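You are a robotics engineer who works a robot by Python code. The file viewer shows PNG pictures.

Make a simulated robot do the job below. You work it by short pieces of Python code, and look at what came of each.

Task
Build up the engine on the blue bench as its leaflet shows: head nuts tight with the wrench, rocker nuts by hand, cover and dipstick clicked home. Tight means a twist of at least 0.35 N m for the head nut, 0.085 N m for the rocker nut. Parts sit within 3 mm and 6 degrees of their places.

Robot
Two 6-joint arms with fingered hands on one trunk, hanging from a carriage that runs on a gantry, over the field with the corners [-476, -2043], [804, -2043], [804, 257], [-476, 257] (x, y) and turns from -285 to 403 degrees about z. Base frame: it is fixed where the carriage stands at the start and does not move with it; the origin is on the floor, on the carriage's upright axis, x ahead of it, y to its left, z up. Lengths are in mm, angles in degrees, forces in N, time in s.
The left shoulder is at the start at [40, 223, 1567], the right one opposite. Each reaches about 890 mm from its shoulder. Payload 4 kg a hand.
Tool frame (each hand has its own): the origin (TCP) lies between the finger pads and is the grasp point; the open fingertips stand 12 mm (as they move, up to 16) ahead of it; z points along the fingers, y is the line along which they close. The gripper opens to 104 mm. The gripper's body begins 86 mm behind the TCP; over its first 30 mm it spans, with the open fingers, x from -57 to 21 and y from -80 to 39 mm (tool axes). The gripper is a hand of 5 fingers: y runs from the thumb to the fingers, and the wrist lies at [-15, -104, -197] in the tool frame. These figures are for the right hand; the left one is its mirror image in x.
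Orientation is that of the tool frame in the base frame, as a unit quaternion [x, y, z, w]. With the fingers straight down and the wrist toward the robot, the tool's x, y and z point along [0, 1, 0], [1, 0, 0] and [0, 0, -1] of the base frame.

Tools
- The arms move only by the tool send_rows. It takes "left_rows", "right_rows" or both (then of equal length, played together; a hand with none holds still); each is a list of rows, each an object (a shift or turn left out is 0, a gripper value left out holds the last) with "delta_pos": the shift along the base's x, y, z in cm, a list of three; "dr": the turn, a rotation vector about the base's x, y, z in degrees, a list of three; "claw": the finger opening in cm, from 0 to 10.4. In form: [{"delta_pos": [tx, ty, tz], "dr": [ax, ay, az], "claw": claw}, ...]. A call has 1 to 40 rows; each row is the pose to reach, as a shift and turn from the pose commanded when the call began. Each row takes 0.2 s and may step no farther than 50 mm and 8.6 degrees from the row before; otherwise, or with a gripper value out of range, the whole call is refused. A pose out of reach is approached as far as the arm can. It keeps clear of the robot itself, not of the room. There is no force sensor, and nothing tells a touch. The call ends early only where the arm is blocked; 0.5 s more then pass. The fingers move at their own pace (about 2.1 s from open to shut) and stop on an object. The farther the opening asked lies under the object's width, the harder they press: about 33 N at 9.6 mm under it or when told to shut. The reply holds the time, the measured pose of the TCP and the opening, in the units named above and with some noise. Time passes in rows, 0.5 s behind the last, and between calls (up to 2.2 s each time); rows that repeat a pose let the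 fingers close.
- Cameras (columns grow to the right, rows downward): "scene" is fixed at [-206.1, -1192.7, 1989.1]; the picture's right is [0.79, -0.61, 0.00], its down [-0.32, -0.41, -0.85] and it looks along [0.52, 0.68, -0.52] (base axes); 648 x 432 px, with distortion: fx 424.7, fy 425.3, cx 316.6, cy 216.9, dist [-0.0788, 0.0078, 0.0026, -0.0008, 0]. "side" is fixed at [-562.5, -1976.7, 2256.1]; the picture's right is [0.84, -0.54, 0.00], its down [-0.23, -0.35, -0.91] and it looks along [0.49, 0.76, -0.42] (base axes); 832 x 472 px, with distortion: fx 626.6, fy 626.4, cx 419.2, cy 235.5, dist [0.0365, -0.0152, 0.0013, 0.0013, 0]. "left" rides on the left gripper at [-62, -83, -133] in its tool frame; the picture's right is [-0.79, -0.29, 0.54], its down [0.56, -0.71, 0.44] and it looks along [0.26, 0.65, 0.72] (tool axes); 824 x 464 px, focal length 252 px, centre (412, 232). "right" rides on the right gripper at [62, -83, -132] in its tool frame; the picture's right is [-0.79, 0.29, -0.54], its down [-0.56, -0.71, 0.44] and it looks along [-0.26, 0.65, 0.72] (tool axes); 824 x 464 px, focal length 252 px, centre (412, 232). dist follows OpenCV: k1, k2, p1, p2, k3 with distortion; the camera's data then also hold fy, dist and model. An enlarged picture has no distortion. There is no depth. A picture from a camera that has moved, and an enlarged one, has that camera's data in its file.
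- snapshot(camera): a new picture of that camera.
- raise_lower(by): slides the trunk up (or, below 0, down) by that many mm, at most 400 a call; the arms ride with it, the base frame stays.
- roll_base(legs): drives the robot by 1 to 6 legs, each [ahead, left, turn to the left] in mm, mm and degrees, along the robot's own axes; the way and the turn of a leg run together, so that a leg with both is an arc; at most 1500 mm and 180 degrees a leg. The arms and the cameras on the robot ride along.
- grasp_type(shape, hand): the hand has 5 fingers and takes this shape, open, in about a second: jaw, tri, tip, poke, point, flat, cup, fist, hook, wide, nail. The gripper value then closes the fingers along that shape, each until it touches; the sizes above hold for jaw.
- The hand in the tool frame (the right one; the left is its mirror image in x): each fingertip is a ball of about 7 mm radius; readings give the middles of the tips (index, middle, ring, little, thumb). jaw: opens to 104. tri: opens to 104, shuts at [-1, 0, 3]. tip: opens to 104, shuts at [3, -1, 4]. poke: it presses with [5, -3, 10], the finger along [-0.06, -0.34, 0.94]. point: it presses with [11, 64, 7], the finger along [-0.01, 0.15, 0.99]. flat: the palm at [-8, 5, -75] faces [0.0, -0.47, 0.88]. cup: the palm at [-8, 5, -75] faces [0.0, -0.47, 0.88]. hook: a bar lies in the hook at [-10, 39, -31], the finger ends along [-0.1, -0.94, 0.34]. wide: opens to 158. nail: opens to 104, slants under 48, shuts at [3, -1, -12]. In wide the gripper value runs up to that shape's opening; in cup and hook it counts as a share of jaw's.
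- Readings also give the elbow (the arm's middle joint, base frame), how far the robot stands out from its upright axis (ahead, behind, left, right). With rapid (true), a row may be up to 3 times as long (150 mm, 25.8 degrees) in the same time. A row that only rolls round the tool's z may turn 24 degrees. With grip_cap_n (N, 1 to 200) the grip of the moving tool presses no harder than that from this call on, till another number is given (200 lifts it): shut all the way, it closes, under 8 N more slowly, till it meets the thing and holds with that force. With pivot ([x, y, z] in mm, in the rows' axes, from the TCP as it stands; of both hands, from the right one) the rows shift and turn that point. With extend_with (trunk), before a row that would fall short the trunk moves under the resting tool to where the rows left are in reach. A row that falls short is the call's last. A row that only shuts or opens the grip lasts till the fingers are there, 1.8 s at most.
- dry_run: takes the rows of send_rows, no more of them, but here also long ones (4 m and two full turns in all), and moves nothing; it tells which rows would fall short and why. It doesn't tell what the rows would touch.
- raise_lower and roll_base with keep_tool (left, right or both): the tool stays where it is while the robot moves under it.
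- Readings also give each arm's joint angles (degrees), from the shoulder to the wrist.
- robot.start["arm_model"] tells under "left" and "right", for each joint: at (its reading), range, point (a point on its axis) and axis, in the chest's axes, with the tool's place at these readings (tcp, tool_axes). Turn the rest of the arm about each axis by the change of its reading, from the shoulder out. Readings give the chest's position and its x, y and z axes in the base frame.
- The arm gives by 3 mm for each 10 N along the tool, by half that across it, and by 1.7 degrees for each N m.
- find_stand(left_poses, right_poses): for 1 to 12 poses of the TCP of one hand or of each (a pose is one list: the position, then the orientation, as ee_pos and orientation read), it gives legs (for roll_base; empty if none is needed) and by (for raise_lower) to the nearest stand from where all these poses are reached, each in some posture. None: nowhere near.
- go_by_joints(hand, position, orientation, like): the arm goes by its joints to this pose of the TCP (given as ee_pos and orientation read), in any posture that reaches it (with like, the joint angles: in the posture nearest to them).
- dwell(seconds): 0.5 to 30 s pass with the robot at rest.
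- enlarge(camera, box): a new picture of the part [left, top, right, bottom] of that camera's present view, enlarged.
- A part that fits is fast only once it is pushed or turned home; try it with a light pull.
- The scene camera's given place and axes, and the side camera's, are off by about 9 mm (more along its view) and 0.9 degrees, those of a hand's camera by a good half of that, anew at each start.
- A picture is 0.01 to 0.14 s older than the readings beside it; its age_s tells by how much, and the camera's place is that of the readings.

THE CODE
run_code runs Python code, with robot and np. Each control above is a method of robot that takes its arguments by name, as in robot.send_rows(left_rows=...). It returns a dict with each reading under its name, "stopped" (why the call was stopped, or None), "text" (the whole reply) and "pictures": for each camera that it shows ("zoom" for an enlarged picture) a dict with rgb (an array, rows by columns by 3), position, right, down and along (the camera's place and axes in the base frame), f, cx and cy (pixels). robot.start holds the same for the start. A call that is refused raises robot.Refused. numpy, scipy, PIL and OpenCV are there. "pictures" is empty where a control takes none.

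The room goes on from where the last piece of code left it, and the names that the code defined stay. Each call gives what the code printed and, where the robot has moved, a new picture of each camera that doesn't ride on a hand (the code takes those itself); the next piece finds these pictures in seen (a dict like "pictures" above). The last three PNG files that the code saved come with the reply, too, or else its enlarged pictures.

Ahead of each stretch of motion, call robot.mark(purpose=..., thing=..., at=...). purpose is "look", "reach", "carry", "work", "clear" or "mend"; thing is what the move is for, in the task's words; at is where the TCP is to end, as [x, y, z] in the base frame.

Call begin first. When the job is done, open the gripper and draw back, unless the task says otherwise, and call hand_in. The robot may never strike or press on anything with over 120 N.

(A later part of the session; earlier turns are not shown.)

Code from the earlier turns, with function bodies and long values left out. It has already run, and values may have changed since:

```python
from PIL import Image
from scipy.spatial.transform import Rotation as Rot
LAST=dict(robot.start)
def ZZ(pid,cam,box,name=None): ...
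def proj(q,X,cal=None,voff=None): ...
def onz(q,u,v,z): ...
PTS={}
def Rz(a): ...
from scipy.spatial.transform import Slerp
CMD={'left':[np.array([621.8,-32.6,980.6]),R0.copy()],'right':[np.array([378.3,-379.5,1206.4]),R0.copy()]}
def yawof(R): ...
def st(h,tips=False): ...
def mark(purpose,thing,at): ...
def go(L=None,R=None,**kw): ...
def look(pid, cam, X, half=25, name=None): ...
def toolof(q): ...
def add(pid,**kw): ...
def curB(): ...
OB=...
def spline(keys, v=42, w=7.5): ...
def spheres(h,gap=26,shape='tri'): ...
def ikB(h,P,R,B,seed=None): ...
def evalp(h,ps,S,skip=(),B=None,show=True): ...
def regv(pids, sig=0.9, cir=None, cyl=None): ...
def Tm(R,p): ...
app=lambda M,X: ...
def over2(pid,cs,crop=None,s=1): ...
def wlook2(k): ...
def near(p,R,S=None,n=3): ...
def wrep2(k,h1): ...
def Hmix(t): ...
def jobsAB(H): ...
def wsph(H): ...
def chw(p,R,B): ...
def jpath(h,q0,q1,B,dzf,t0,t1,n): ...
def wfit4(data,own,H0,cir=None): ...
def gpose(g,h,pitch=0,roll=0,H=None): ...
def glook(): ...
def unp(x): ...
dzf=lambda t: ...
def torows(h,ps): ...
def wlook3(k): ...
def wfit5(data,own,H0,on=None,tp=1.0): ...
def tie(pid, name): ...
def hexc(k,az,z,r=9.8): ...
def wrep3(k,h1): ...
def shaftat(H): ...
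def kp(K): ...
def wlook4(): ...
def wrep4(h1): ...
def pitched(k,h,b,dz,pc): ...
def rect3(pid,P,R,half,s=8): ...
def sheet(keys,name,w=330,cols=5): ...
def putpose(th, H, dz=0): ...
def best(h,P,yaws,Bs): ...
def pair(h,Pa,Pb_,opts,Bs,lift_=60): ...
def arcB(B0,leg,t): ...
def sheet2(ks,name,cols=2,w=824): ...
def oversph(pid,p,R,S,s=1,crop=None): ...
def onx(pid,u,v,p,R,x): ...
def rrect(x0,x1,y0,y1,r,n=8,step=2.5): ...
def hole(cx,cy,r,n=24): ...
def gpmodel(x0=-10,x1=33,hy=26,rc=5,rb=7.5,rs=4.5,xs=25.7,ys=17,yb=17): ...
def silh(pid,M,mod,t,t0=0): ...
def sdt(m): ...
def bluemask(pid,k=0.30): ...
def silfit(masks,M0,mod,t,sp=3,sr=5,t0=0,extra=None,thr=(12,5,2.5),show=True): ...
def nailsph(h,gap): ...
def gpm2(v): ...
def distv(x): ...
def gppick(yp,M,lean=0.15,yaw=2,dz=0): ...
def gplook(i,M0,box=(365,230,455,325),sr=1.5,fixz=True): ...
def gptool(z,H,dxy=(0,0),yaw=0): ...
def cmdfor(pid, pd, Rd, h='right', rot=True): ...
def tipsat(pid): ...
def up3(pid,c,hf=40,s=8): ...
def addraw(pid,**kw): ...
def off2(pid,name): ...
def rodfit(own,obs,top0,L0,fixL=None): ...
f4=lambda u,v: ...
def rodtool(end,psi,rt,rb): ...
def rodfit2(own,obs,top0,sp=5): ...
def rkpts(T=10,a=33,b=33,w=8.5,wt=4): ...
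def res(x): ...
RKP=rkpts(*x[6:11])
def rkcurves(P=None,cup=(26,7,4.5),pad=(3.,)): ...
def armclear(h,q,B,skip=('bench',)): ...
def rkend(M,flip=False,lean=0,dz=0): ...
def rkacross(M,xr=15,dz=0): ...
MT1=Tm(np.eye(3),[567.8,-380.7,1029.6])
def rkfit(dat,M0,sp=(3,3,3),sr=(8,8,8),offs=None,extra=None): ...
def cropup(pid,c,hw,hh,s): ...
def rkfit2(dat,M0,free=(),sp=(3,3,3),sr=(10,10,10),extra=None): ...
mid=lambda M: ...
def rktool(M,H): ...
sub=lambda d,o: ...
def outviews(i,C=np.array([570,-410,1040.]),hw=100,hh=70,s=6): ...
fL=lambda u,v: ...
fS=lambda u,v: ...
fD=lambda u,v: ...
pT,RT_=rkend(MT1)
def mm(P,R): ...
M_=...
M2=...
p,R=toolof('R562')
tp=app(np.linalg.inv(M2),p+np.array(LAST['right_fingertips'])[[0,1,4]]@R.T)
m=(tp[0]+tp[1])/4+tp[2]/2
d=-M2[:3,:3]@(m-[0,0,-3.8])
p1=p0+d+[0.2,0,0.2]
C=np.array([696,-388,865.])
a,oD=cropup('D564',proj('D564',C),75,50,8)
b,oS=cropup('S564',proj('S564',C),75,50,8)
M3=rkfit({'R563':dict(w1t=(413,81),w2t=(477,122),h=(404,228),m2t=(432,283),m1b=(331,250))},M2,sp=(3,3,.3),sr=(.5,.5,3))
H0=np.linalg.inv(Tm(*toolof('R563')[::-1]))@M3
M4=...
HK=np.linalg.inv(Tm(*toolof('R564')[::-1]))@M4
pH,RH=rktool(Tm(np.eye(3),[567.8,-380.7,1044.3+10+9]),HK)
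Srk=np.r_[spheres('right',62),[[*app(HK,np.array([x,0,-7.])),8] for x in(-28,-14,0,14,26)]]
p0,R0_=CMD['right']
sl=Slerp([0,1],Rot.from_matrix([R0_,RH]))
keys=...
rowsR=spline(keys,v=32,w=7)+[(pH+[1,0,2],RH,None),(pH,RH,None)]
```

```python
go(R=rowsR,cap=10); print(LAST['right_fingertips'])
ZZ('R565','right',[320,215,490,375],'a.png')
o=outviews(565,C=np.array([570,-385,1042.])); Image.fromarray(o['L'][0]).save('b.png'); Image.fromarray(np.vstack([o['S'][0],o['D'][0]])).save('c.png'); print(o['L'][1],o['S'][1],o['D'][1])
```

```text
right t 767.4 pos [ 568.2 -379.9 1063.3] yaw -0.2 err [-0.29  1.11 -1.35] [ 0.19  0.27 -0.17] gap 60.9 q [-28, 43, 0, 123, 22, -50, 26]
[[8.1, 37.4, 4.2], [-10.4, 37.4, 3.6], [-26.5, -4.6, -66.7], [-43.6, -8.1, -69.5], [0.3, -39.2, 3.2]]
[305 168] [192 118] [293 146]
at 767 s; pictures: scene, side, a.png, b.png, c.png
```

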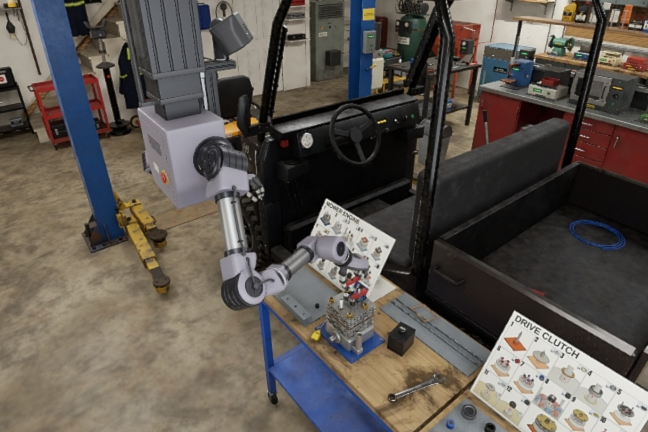

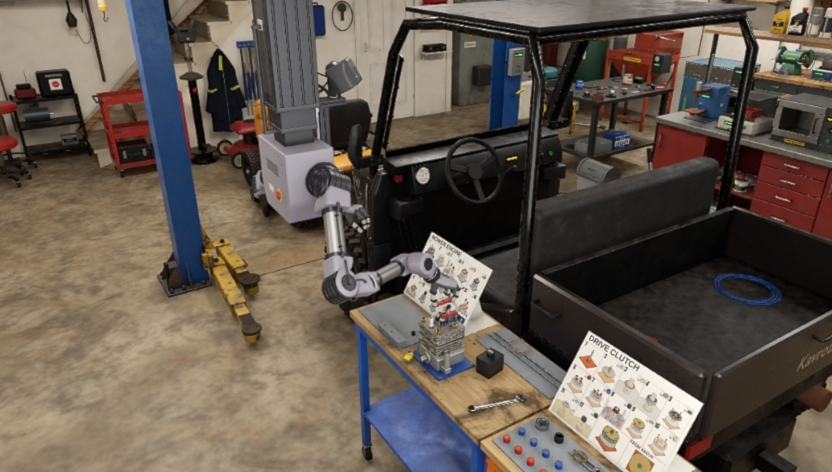

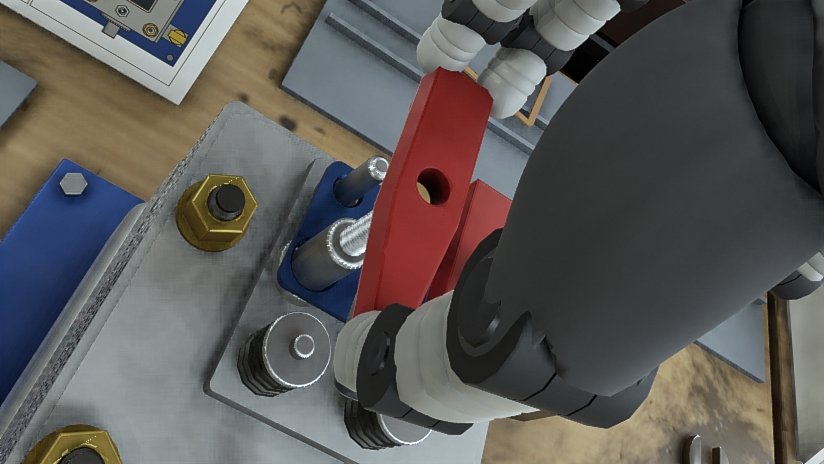

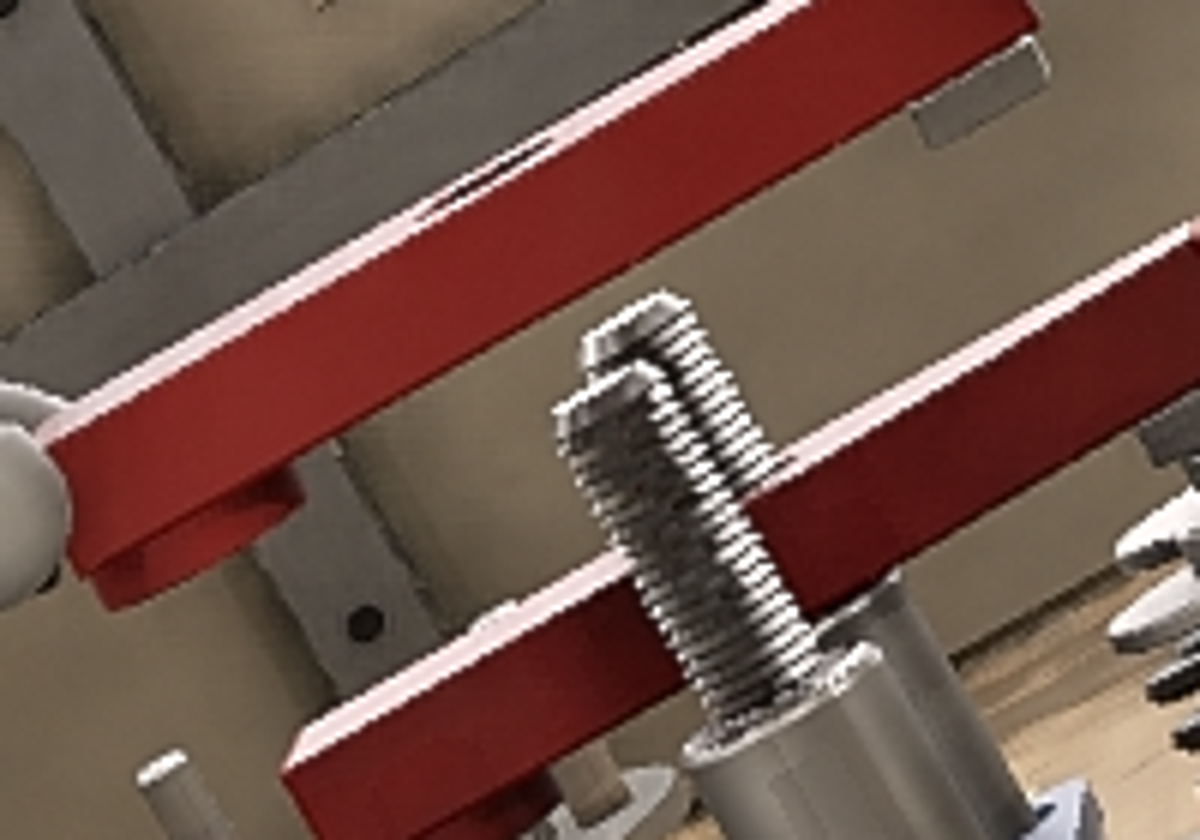

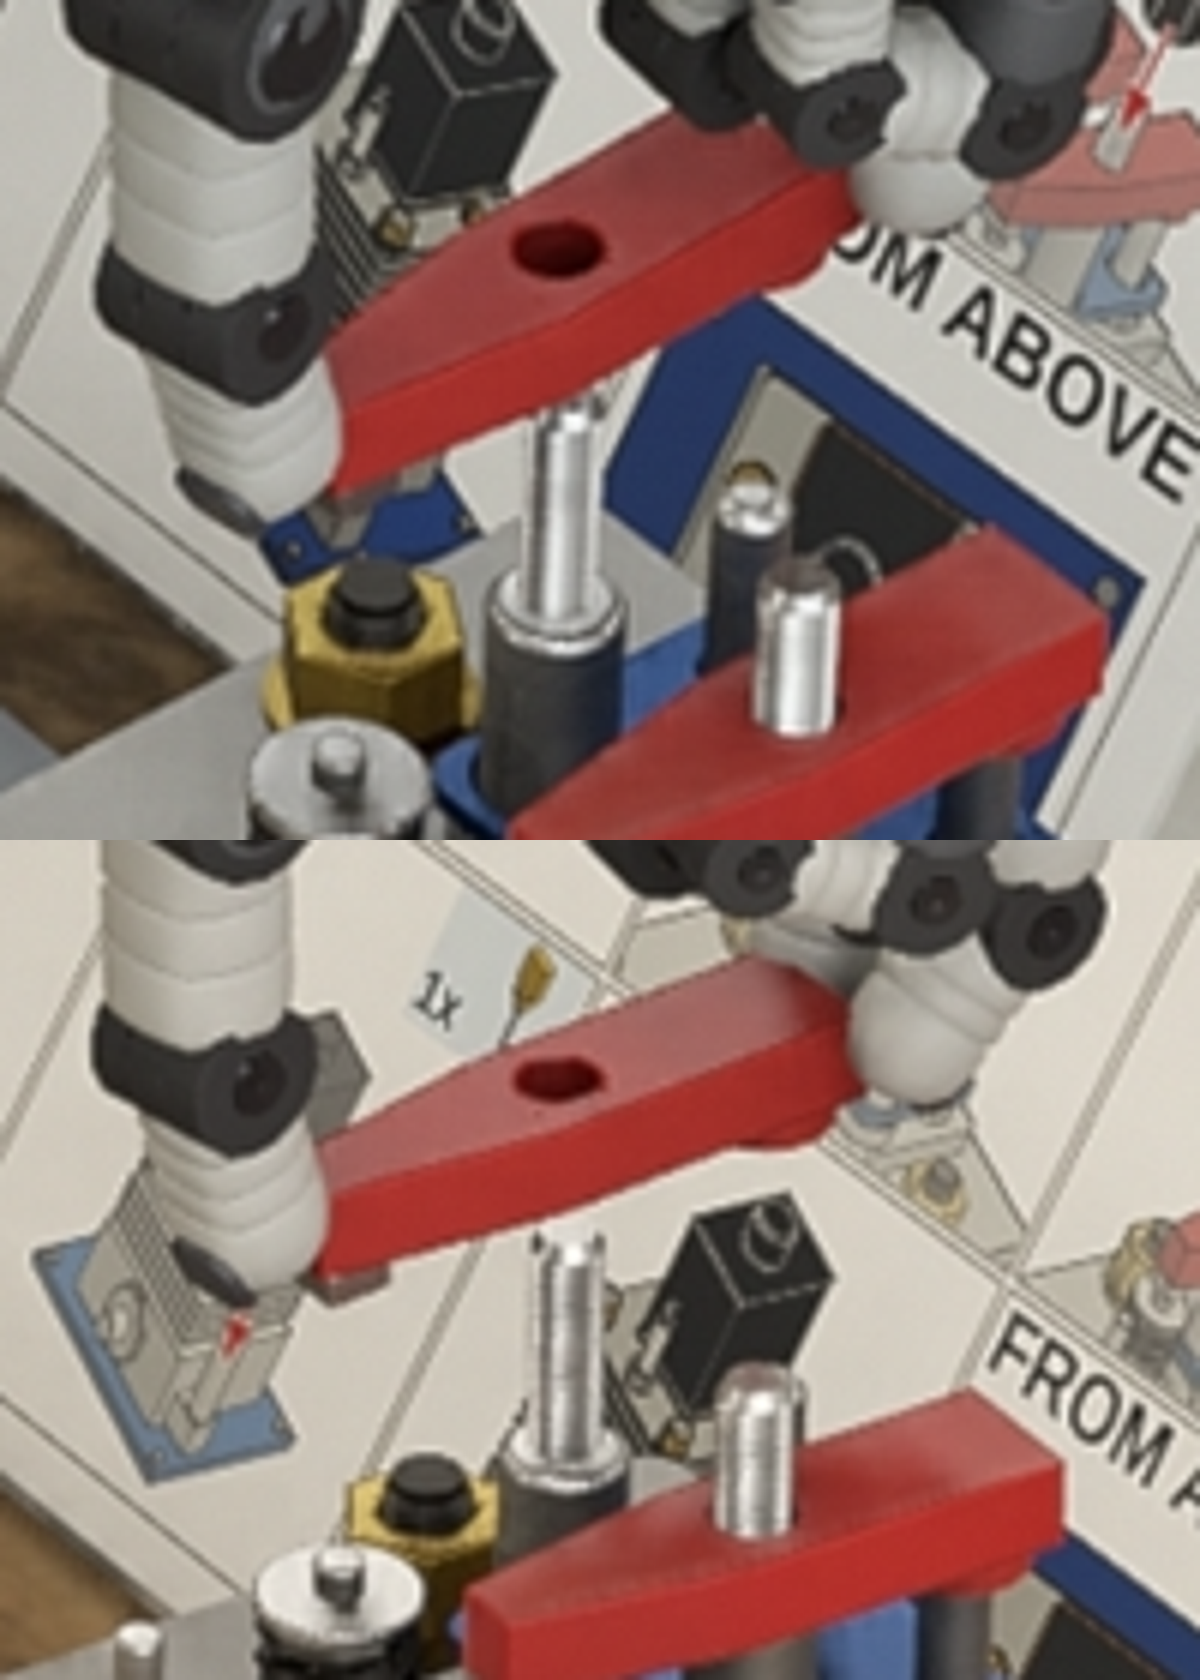

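```python
oL,oS,oD=o['L'][1],o['S'][1],o['D'][1]
fL=lambda u,v:oL+np.array([u,v])/6; fS=lambda u,v:oS+np.array([u,v])/6; fD=lambda u,v:oD+np.array([u,v-840])/6
dL=fL(600,383)-proj('L565',PTS['Fr1']); dS=fS(799,575)-proj('S565',PTS['Fr2']); dD=fD(761,1381)-proj('D565',PTS['Fr2'])
add('R565',Fv1=(304,345),sB=(229,197)); regv(['R565'],sig=1.5); p,R=toolof('R565'); print('own only',(Tm(R,p)@HK)[:3,3])
Mh=rkfit2({'R565':dict(h=(433,187),w1t=(440,67),w2t=(492,100)),'L565':sub(dict(h=fL(485,180),t1b=fL(1040,27),w1b=fL(80,578)),dL),'S565':sub(dict(h=fS(559,249)),dS),'D565':sub(dict(h=fD(560,1079)),dD)},Tm(R,p)@HK,sr=(2,2,2))
print('hole bottom - stud',app(Mh,np.array([0,0,-10.2]))-PTS['Fr1'],'rod1',onz('R565',380.5,165.5,1016.3))
```

```text
R565 off [-0.75 -1.36  0.23] [-0.01 -0.01 -0.03] res [-1.   0.7  2.8 -0.6]
own only [ 567.34 -379.96 1061.49]
hole [ 567.3 -379.5 1061.4] az -0.3 pitch 1.2 roll 1.7 offs [] res [-0.9 -1.   1.9 -4.2  0.6 -2.1  1.2 -0.9 -0.4 -0.3  2.4  0.7 -0.6  0.9  1.1  2.2]
hole bottom - stud [-0.33  1.54  6.98] rod1 [ 594.53 -381.32 1016.3 ]
at 767 s; pictures: none, as the robot has not moved
```

```python
HK=np.linalg.inv(Tm(R,p))@Mh
pd,Rd=rktool(Tm(Rz(-0.8),[567.8,-380.7,1044.3+10.2+2.2]),HK); c=cmdfor('R565',pd,Rd); p0,R0_=CMD['right']; print(c[0]-p0)
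go(R=[(c[0]+[0,0,2.5],c[1],None),(c[0],c[1],None)],cap=10)
ZZ('R566','right',[320,215,490,375],'a.png')
o=outviews(566,C=np.array([570,-385,1042.])); Image.fromarray(np.vstack([o['L'][0],o['D'][0]])).save('b.png'); print(o['L'][1],o['S'][1],o['D'][1])
```

```text
[ 0.57 -1.16 -4.73]
right t 768.2 pos [ 568.4 -380.9 1058.7] yaw -0.6 err [-0.65  1.27 -1.21] [ 0.21  0.23 -0.12] gap 60.9 q [-26, 40, 0, 122, 21, -54, 23]
[305 168] [192 118] [293 146]
at 768 s; pictures: scene, side, a.png, b.png
```

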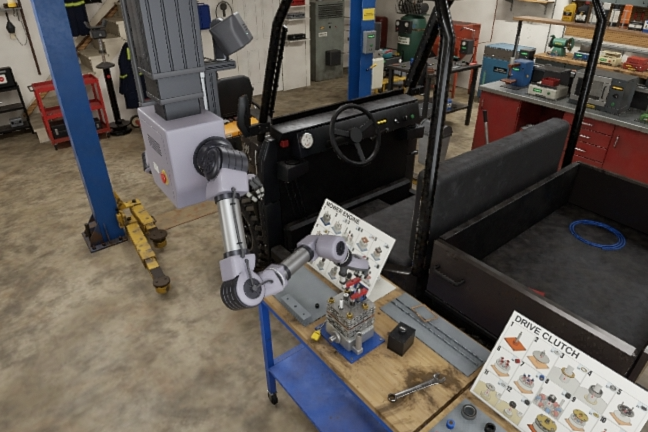

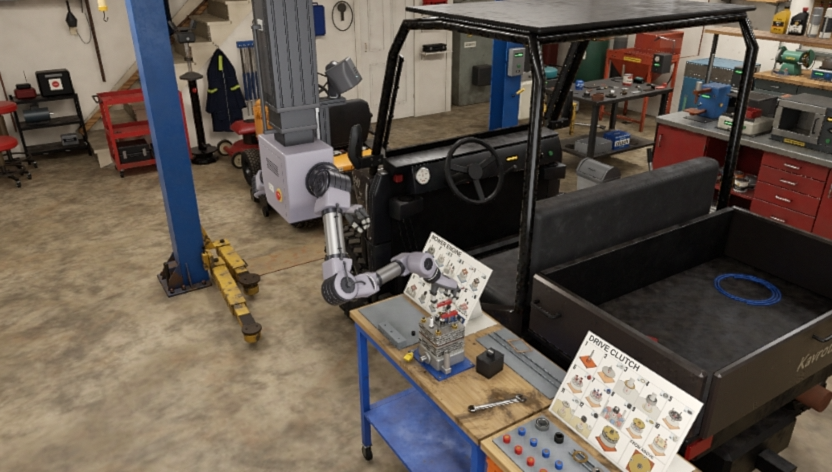

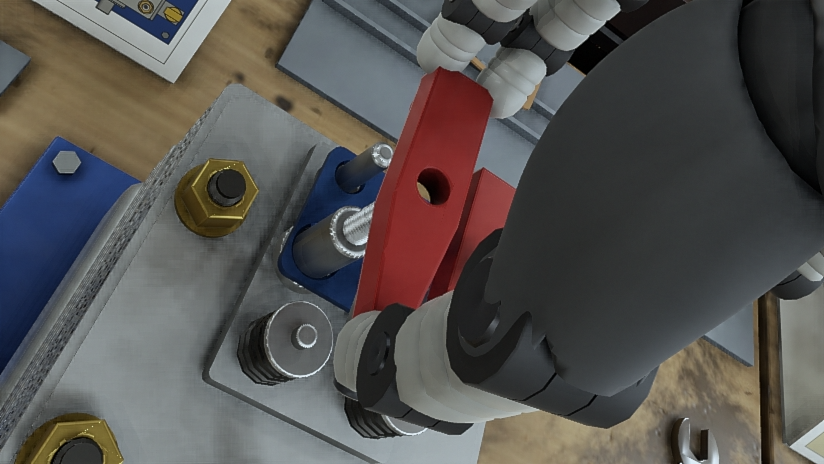

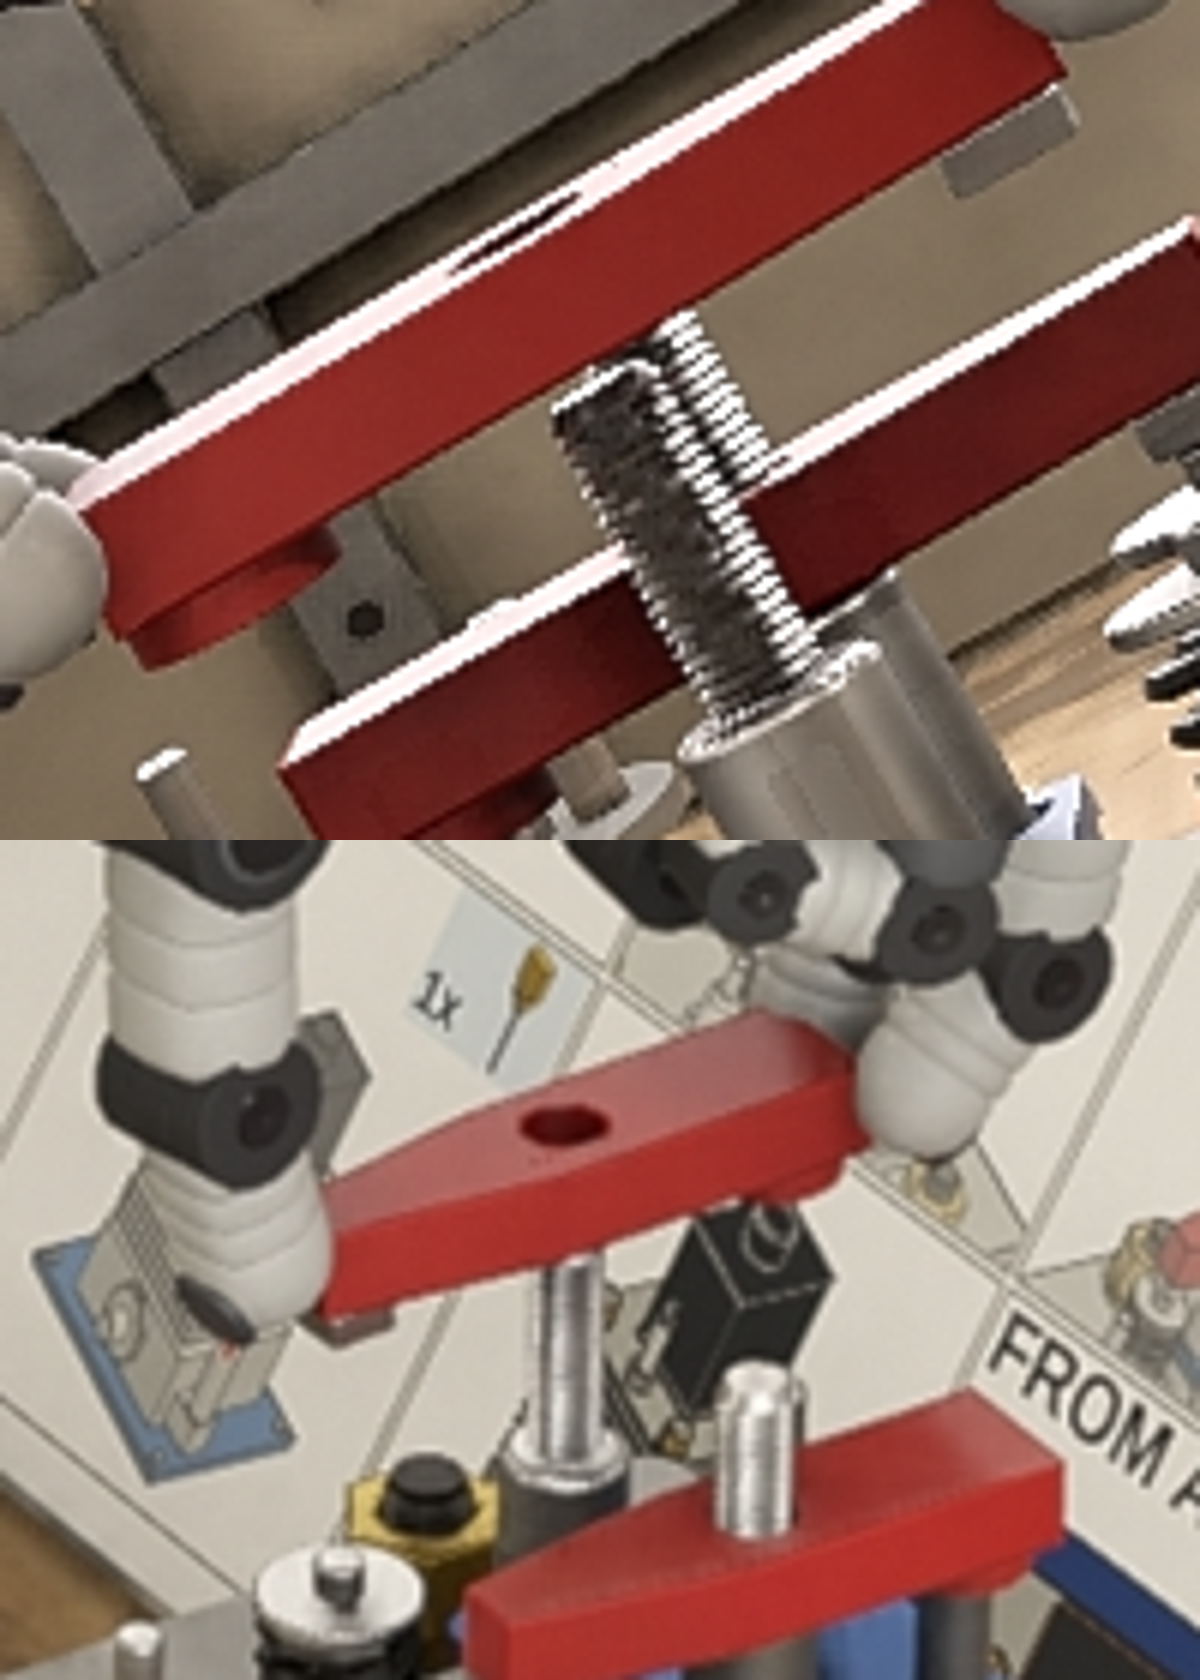

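```python
p0,R0_=CMD['right']; d=np.array([0.1,-0.4,0])
go(R=[(p0+d+[0,0,-z],R0_,None) for z in(1.5,4.5,9,15,21,25,27.5)],cap=10); print(LAST['right_fingertips'])
ZZ('R567','right',[320,205,490,365],'a.png')
o=outviews(567,C=np.array([570,-385,1027.])); Image.fromarray(np.vstack([o['L'][0],o['D'][0]])).save('b.png'); print(o['L'][1],o['S'][1],o['D'][1])
```

```text
right t 770.0 pos [ 569.4 -382.  1030.9] yaw -0.6 err [ 0.25  0.57 -1.51] [ 0.21  0.23 -0.12] gap 53.6 q [-24, 35, 0, 118, 20, -52, 18]
[[9.0, 34.7, 4.2], [-10.7, 30.9, 3.2], [-27.0, -6.2, -62.9], [-42.8, -8.3, -68.1], [0.3, -35.9, 3.5]]
[322 197] [191 138] [292 166]
at 770 s; pictures: scene, side, a.png, b.png
```

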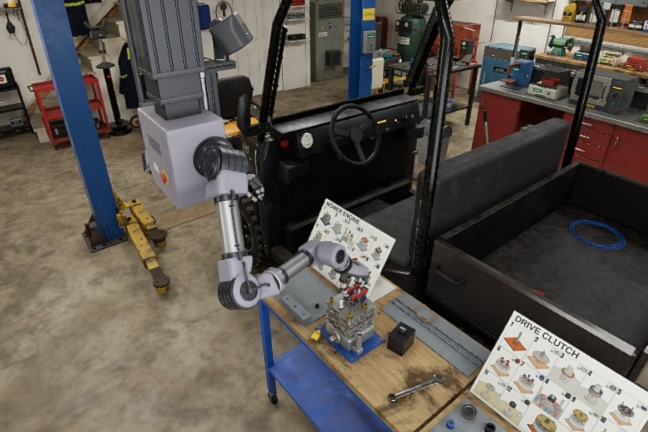

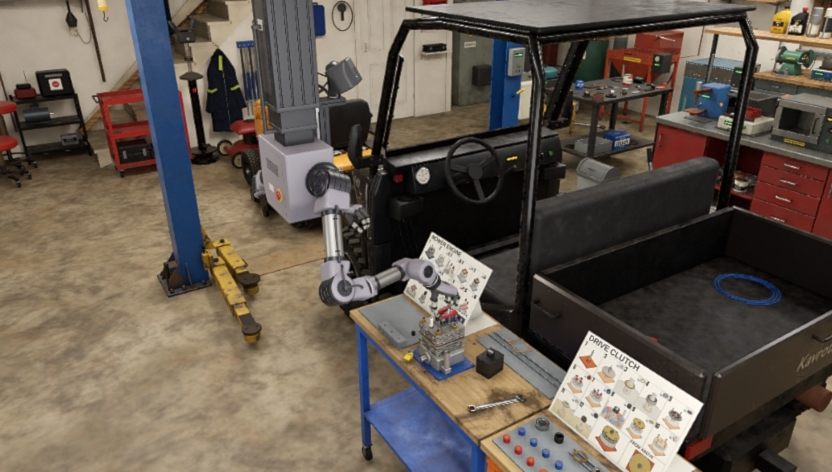

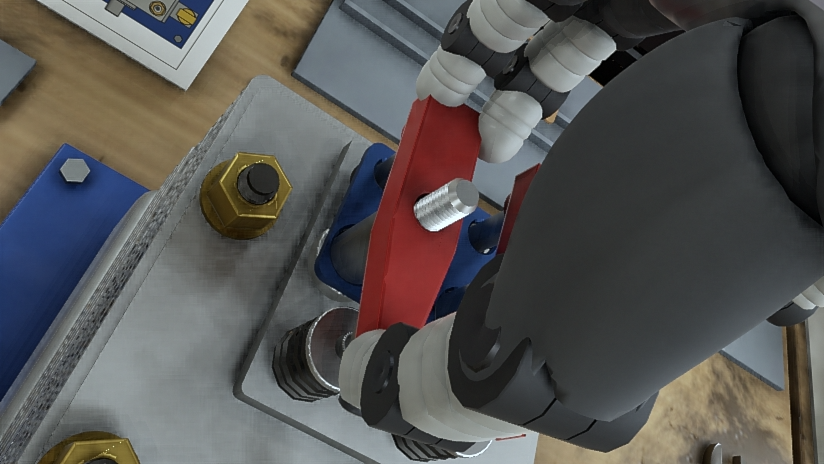

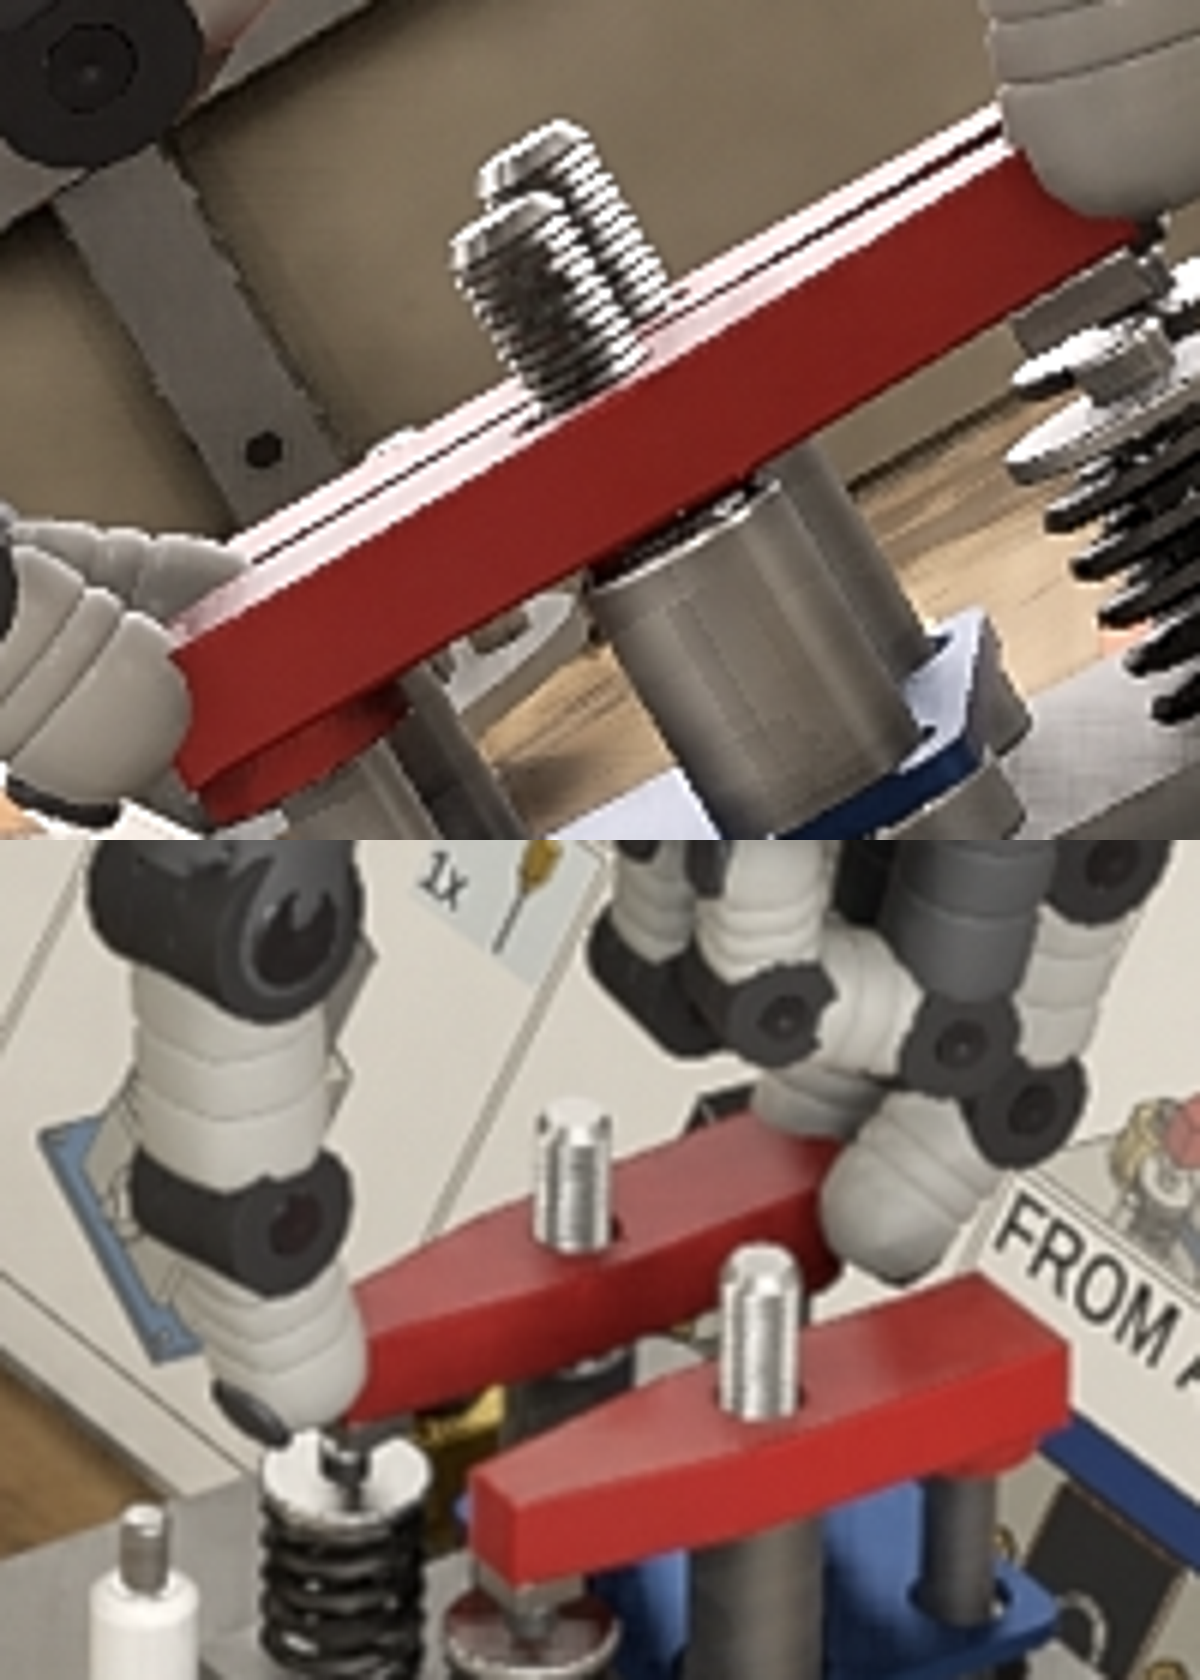

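```python
import inspect
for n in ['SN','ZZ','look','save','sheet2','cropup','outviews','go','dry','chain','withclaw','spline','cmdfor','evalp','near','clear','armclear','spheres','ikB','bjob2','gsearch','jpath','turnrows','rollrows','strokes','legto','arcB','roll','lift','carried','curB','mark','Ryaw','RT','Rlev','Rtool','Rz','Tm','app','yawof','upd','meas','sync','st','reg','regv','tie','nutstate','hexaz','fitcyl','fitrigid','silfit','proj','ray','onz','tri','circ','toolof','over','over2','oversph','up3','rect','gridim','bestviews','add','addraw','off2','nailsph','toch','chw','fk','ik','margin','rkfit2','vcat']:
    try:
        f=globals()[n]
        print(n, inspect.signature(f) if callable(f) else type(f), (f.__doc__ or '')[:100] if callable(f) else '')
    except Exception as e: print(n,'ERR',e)
print(CMD)
print(OB.keys())
st()
```

```text
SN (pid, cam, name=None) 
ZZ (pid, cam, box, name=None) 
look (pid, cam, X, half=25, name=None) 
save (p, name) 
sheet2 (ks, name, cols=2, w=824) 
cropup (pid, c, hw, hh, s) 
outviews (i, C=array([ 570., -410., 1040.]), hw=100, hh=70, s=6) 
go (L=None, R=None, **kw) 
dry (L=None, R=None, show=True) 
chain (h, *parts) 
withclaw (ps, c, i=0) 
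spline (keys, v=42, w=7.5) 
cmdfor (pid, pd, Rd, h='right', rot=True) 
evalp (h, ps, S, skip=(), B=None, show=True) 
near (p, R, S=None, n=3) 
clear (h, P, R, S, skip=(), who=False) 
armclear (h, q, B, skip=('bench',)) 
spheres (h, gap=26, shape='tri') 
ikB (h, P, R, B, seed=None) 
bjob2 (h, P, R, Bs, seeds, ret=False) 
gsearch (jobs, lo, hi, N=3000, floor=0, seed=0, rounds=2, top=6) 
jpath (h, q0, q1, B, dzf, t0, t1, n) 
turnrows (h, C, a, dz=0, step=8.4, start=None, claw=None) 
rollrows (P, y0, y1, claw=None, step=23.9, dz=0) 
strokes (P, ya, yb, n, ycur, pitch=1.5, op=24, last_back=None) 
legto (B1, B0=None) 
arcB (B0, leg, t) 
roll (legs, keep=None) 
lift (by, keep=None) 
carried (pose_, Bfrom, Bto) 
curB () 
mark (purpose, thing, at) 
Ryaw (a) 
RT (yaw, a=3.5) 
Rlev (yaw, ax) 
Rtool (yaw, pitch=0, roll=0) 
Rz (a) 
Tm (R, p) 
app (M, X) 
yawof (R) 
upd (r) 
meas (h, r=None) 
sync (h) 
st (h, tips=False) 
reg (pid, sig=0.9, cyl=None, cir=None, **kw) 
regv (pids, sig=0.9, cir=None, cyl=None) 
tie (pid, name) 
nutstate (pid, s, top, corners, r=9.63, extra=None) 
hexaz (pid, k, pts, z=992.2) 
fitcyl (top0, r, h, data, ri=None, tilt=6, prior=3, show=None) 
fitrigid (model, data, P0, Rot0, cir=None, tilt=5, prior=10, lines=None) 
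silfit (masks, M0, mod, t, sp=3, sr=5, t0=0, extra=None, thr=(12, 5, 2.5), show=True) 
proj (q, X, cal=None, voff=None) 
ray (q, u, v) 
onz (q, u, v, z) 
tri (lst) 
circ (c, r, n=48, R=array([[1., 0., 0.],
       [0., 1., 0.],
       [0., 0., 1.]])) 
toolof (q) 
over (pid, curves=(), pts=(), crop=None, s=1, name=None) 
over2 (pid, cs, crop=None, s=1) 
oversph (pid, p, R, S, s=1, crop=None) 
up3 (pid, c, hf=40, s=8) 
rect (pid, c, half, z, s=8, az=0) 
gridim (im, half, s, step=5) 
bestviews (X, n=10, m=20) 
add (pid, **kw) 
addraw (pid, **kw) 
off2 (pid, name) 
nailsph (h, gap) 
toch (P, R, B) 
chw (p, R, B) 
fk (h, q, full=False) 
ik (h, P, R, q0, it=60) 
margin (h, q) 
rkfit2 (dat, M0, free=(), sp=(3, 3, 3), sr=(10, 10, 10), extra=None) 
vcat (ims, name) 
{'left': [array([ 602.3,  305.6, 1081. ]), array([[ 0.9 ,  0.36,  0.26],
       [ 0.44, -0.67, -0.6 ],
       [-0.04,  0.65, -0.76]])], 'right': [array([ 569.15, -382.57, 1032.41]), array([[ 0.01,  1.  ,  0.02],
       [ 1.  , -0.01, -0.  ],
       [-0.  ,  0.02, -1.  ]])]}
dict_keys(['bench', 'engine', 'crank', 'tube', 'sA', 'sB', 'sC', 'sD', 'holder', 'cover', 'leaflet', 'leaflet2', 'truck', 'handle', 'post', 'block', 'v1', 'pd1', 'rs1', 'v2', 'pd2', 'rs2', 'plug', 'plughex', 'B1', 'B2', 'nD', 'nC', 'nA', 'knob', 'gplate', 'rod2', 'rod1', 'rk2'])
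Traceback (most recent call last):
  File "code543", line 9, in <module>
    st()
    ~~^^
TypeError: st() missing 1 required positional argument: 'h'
at 770 s; pictures: none, as the robot has not moved
```

```python
st('right',True)
ZZ('R600','right',[300,200,520,350],'a.png')
look('L600','left',[570,-395,1025],half=30,name='b.png')
look('S600','scene',[570,-395,1025],half=30,name='c.png')
```

```text
right t 770.0 pos [ 569.4 -382.  1030.9] yaw -0.6 err [ 0.25  0.57 -1.51] [ 0.21  0.23 -0.12] gap 53.6 q [-24, 35, 0, 118, 20, -52, 18]
   tips [[9.0, 34.7, 4.2], [-10.7, 30.9, 3.2], [-27.0, -6.2, -62.9], [-42.8, -8.3, -68.1], [0.3, -35.9, 3.5]]
at 770 s; pictures: a.png, b.png, c.png
```

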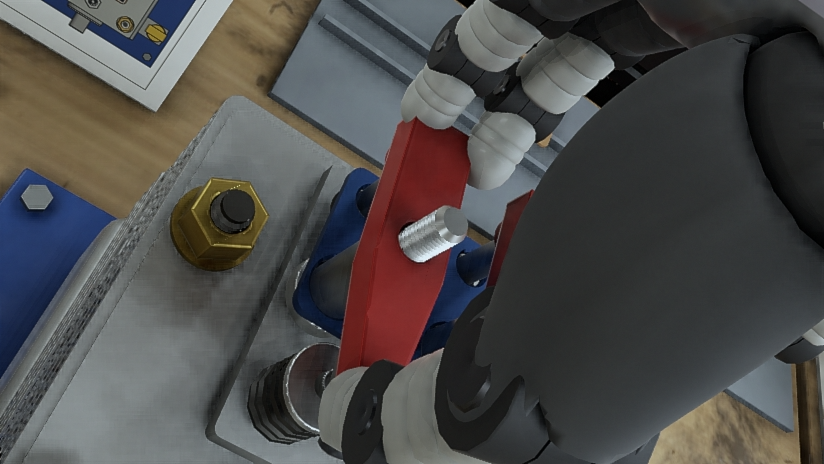

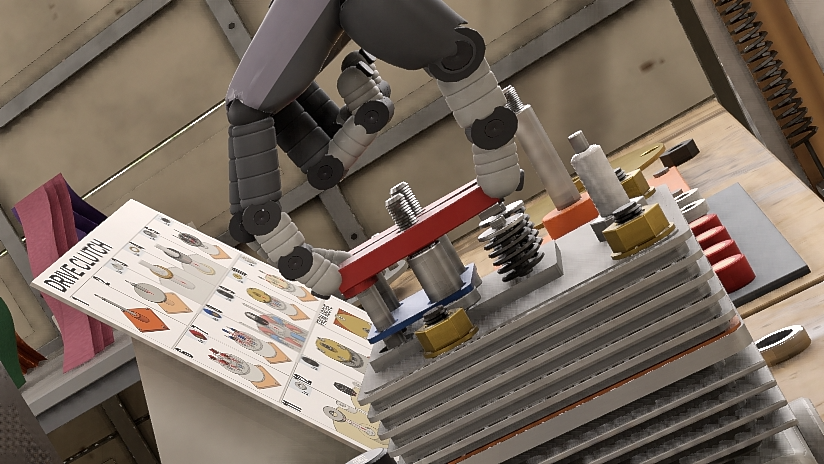

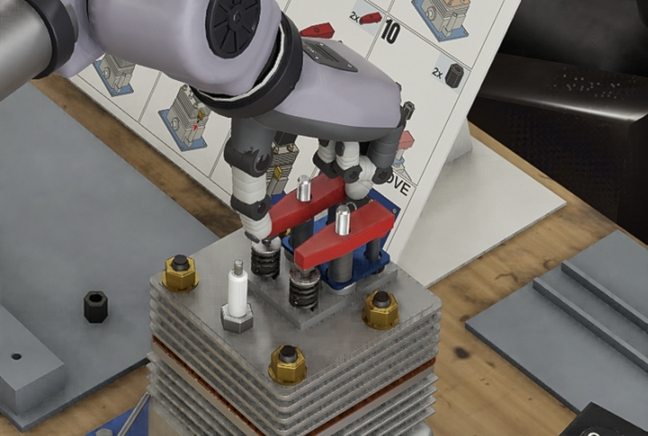

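```python
p,R=CMD['right']; p=p.copy()
mark('carry','rocker arm',p+[0,0,-1])
go(R=[(p+[0,0,-1.0],R,None)])
mark('clear','rocker arm',p+[0,0,45])
go(R=[(p+[0,0,-1.0],R,76),(p+[0,0,6],R,None),(p+[0,0,24],R,None),(p+[0,0,45],R,None)])
st('right',True)
ZZ('R601','right',[300,200,560,380],'a.png')
look('L601','left',[570,-395,1025],half=30,name='b.png')
look('S601','scene',[570,-395,1025],half=30,name='c.png')
```

```text
right t 770.7 pos [ 569.4 -383.3 1030. ] yaw -0.6 err [ 0.25 -0.73 -1.41] [ 0.05  0.23 -0.12] gap 53.2 q [-24, 35, 0, 118, 20, -52, 18]
right t 773.0 pos [ 568.1 -383.7 1075.9] yaw -0.6 err [-1.05 -1.13 -1.51] [ 0.05  0.23 -0.12] gap 77.2 q [-28, 44, 0, 125, 22, -54, 28]
right t 773.0 pos [ 568.1 -383.7 1075.9] yaw -0.6 err [-1.05 -1.13 -1.51] [ 0.05  0.23 -0.12] gap 77.2 q [-28, 44, 0, 125, 22, -54, 28]
   tips [[9.4, 45.0, 3.7], [-9.4, 45.0, 3.9], [-25.9, -8.0, -55.3], [-41.9, -10.1, -62.4], [-0.3, -46.0, 2.7]]
at 773 s; pictures: scene, side, a.png, b.png, c.png
```

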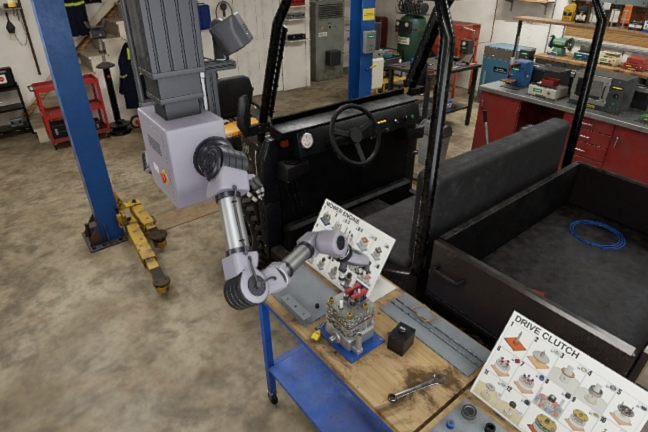

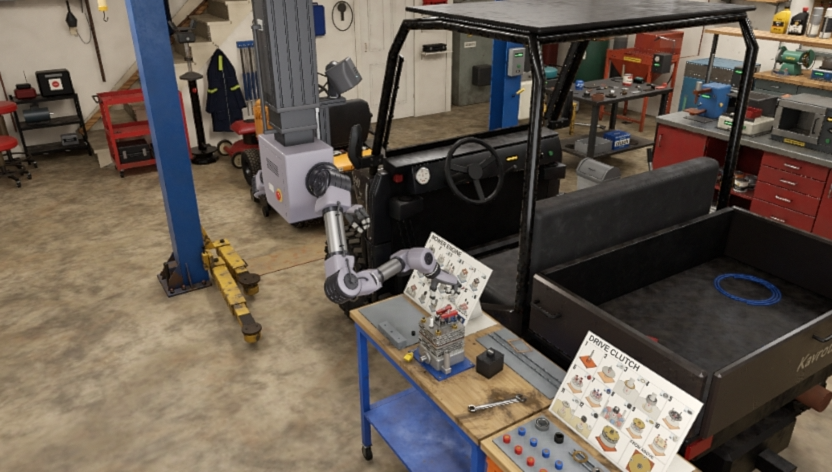

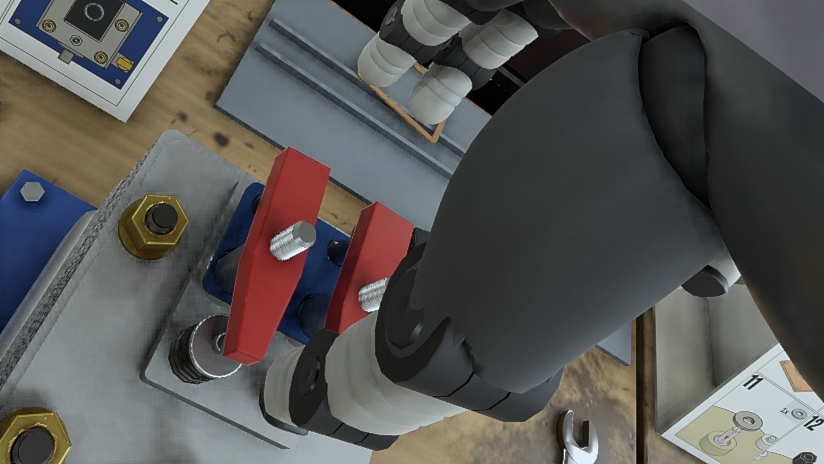

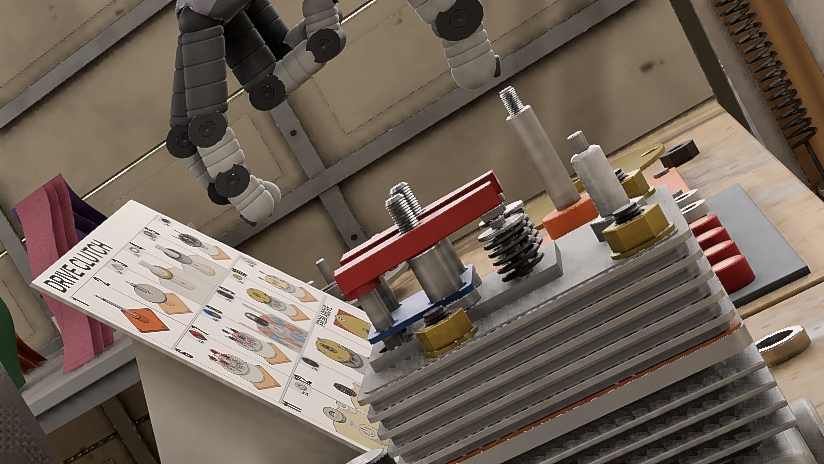

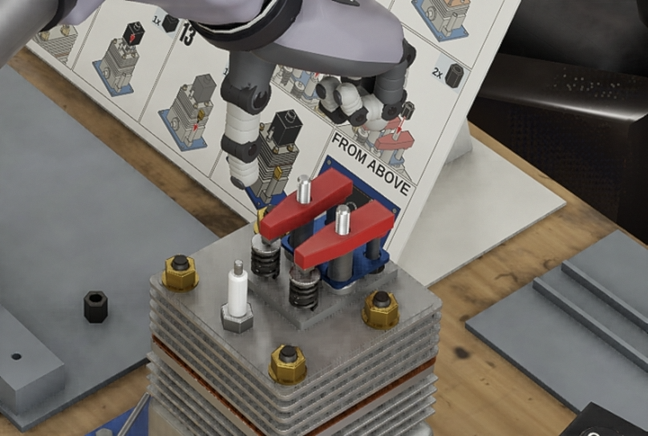

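```python
print({k:np.round(PTS[k],1) for k in ['sA','sB','sC','sD','Fr1','Fr2','Fv1','Fv2','Fplug']})
print(RKP)
im,o=cropup('R601',(270,255),140,120,4); Image.fromarray(im).save('a.png'); print(o)
im,o=cropup('L601',(430,260),110,100,5); Image.fromarray(im).save('b.png'); print(o)
for k in ['sA','sB','Fr1','Fr2','Fv1']: print(k,proj('R601',PTS[k]).round(1))
```

```text
{'sA': array([ 501.2, -350.5,  996.4]), 'sB': array([ 573. , -350.2,  996.5]), 'sC': array([ 573.1, -446.3,  996.4]), 'sD': array([ 501.1, -445.8,  996.2]), 'Fr1': array([ 567.8, -380.7, 1044.3]), 'Fr2': array([ 567.8, -414.6, 1044.3]), 'Fv1': array([ 539.6, -380.5, 1013.7]), 'Fv2': array([ 539.7, -414.6, 1013.7]), 'Fplug': array([ 503.7, -397.3, 1025.7])}
{'h': array([0., 0., 0.]), 'w1t': array([32.64,  8.29,  0.  ]), 't1t': array([-32.58,   3.85,   0.  ]), 'm1t': array([-6.  ,  8.29,  0.  ]), 'w1b': array([ 32.64,   8.29, -10.23]), 't1b': array([-32.58,   3.85, -10.23]), 'm1b': array([ -6.  ,   8.29, -10.23]), 'w2t': array([32.64, -8.29,  0.  ]), 't2t': array([-32.58,  -3.85,   0.  ]), 'm2t': array([-6.  , -8.29,  0.  ]), 'w2b': array([ 32.64,  -8.29, -10.23]), 't2b': array([-32.58,  -3.85, -10.23]), 'm2b': array([ -6.  ,  -8.29, -10.23])}
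[130 135]
[320 160]
sA [ 36.3 445.4]
sB [163.7 213.3]
Fr1 [302.7 231.1]
Fr2 [394.3 285.3]
Fv1 [220.2 342.3]
at 773 s; pictures: a.png, b.png
```

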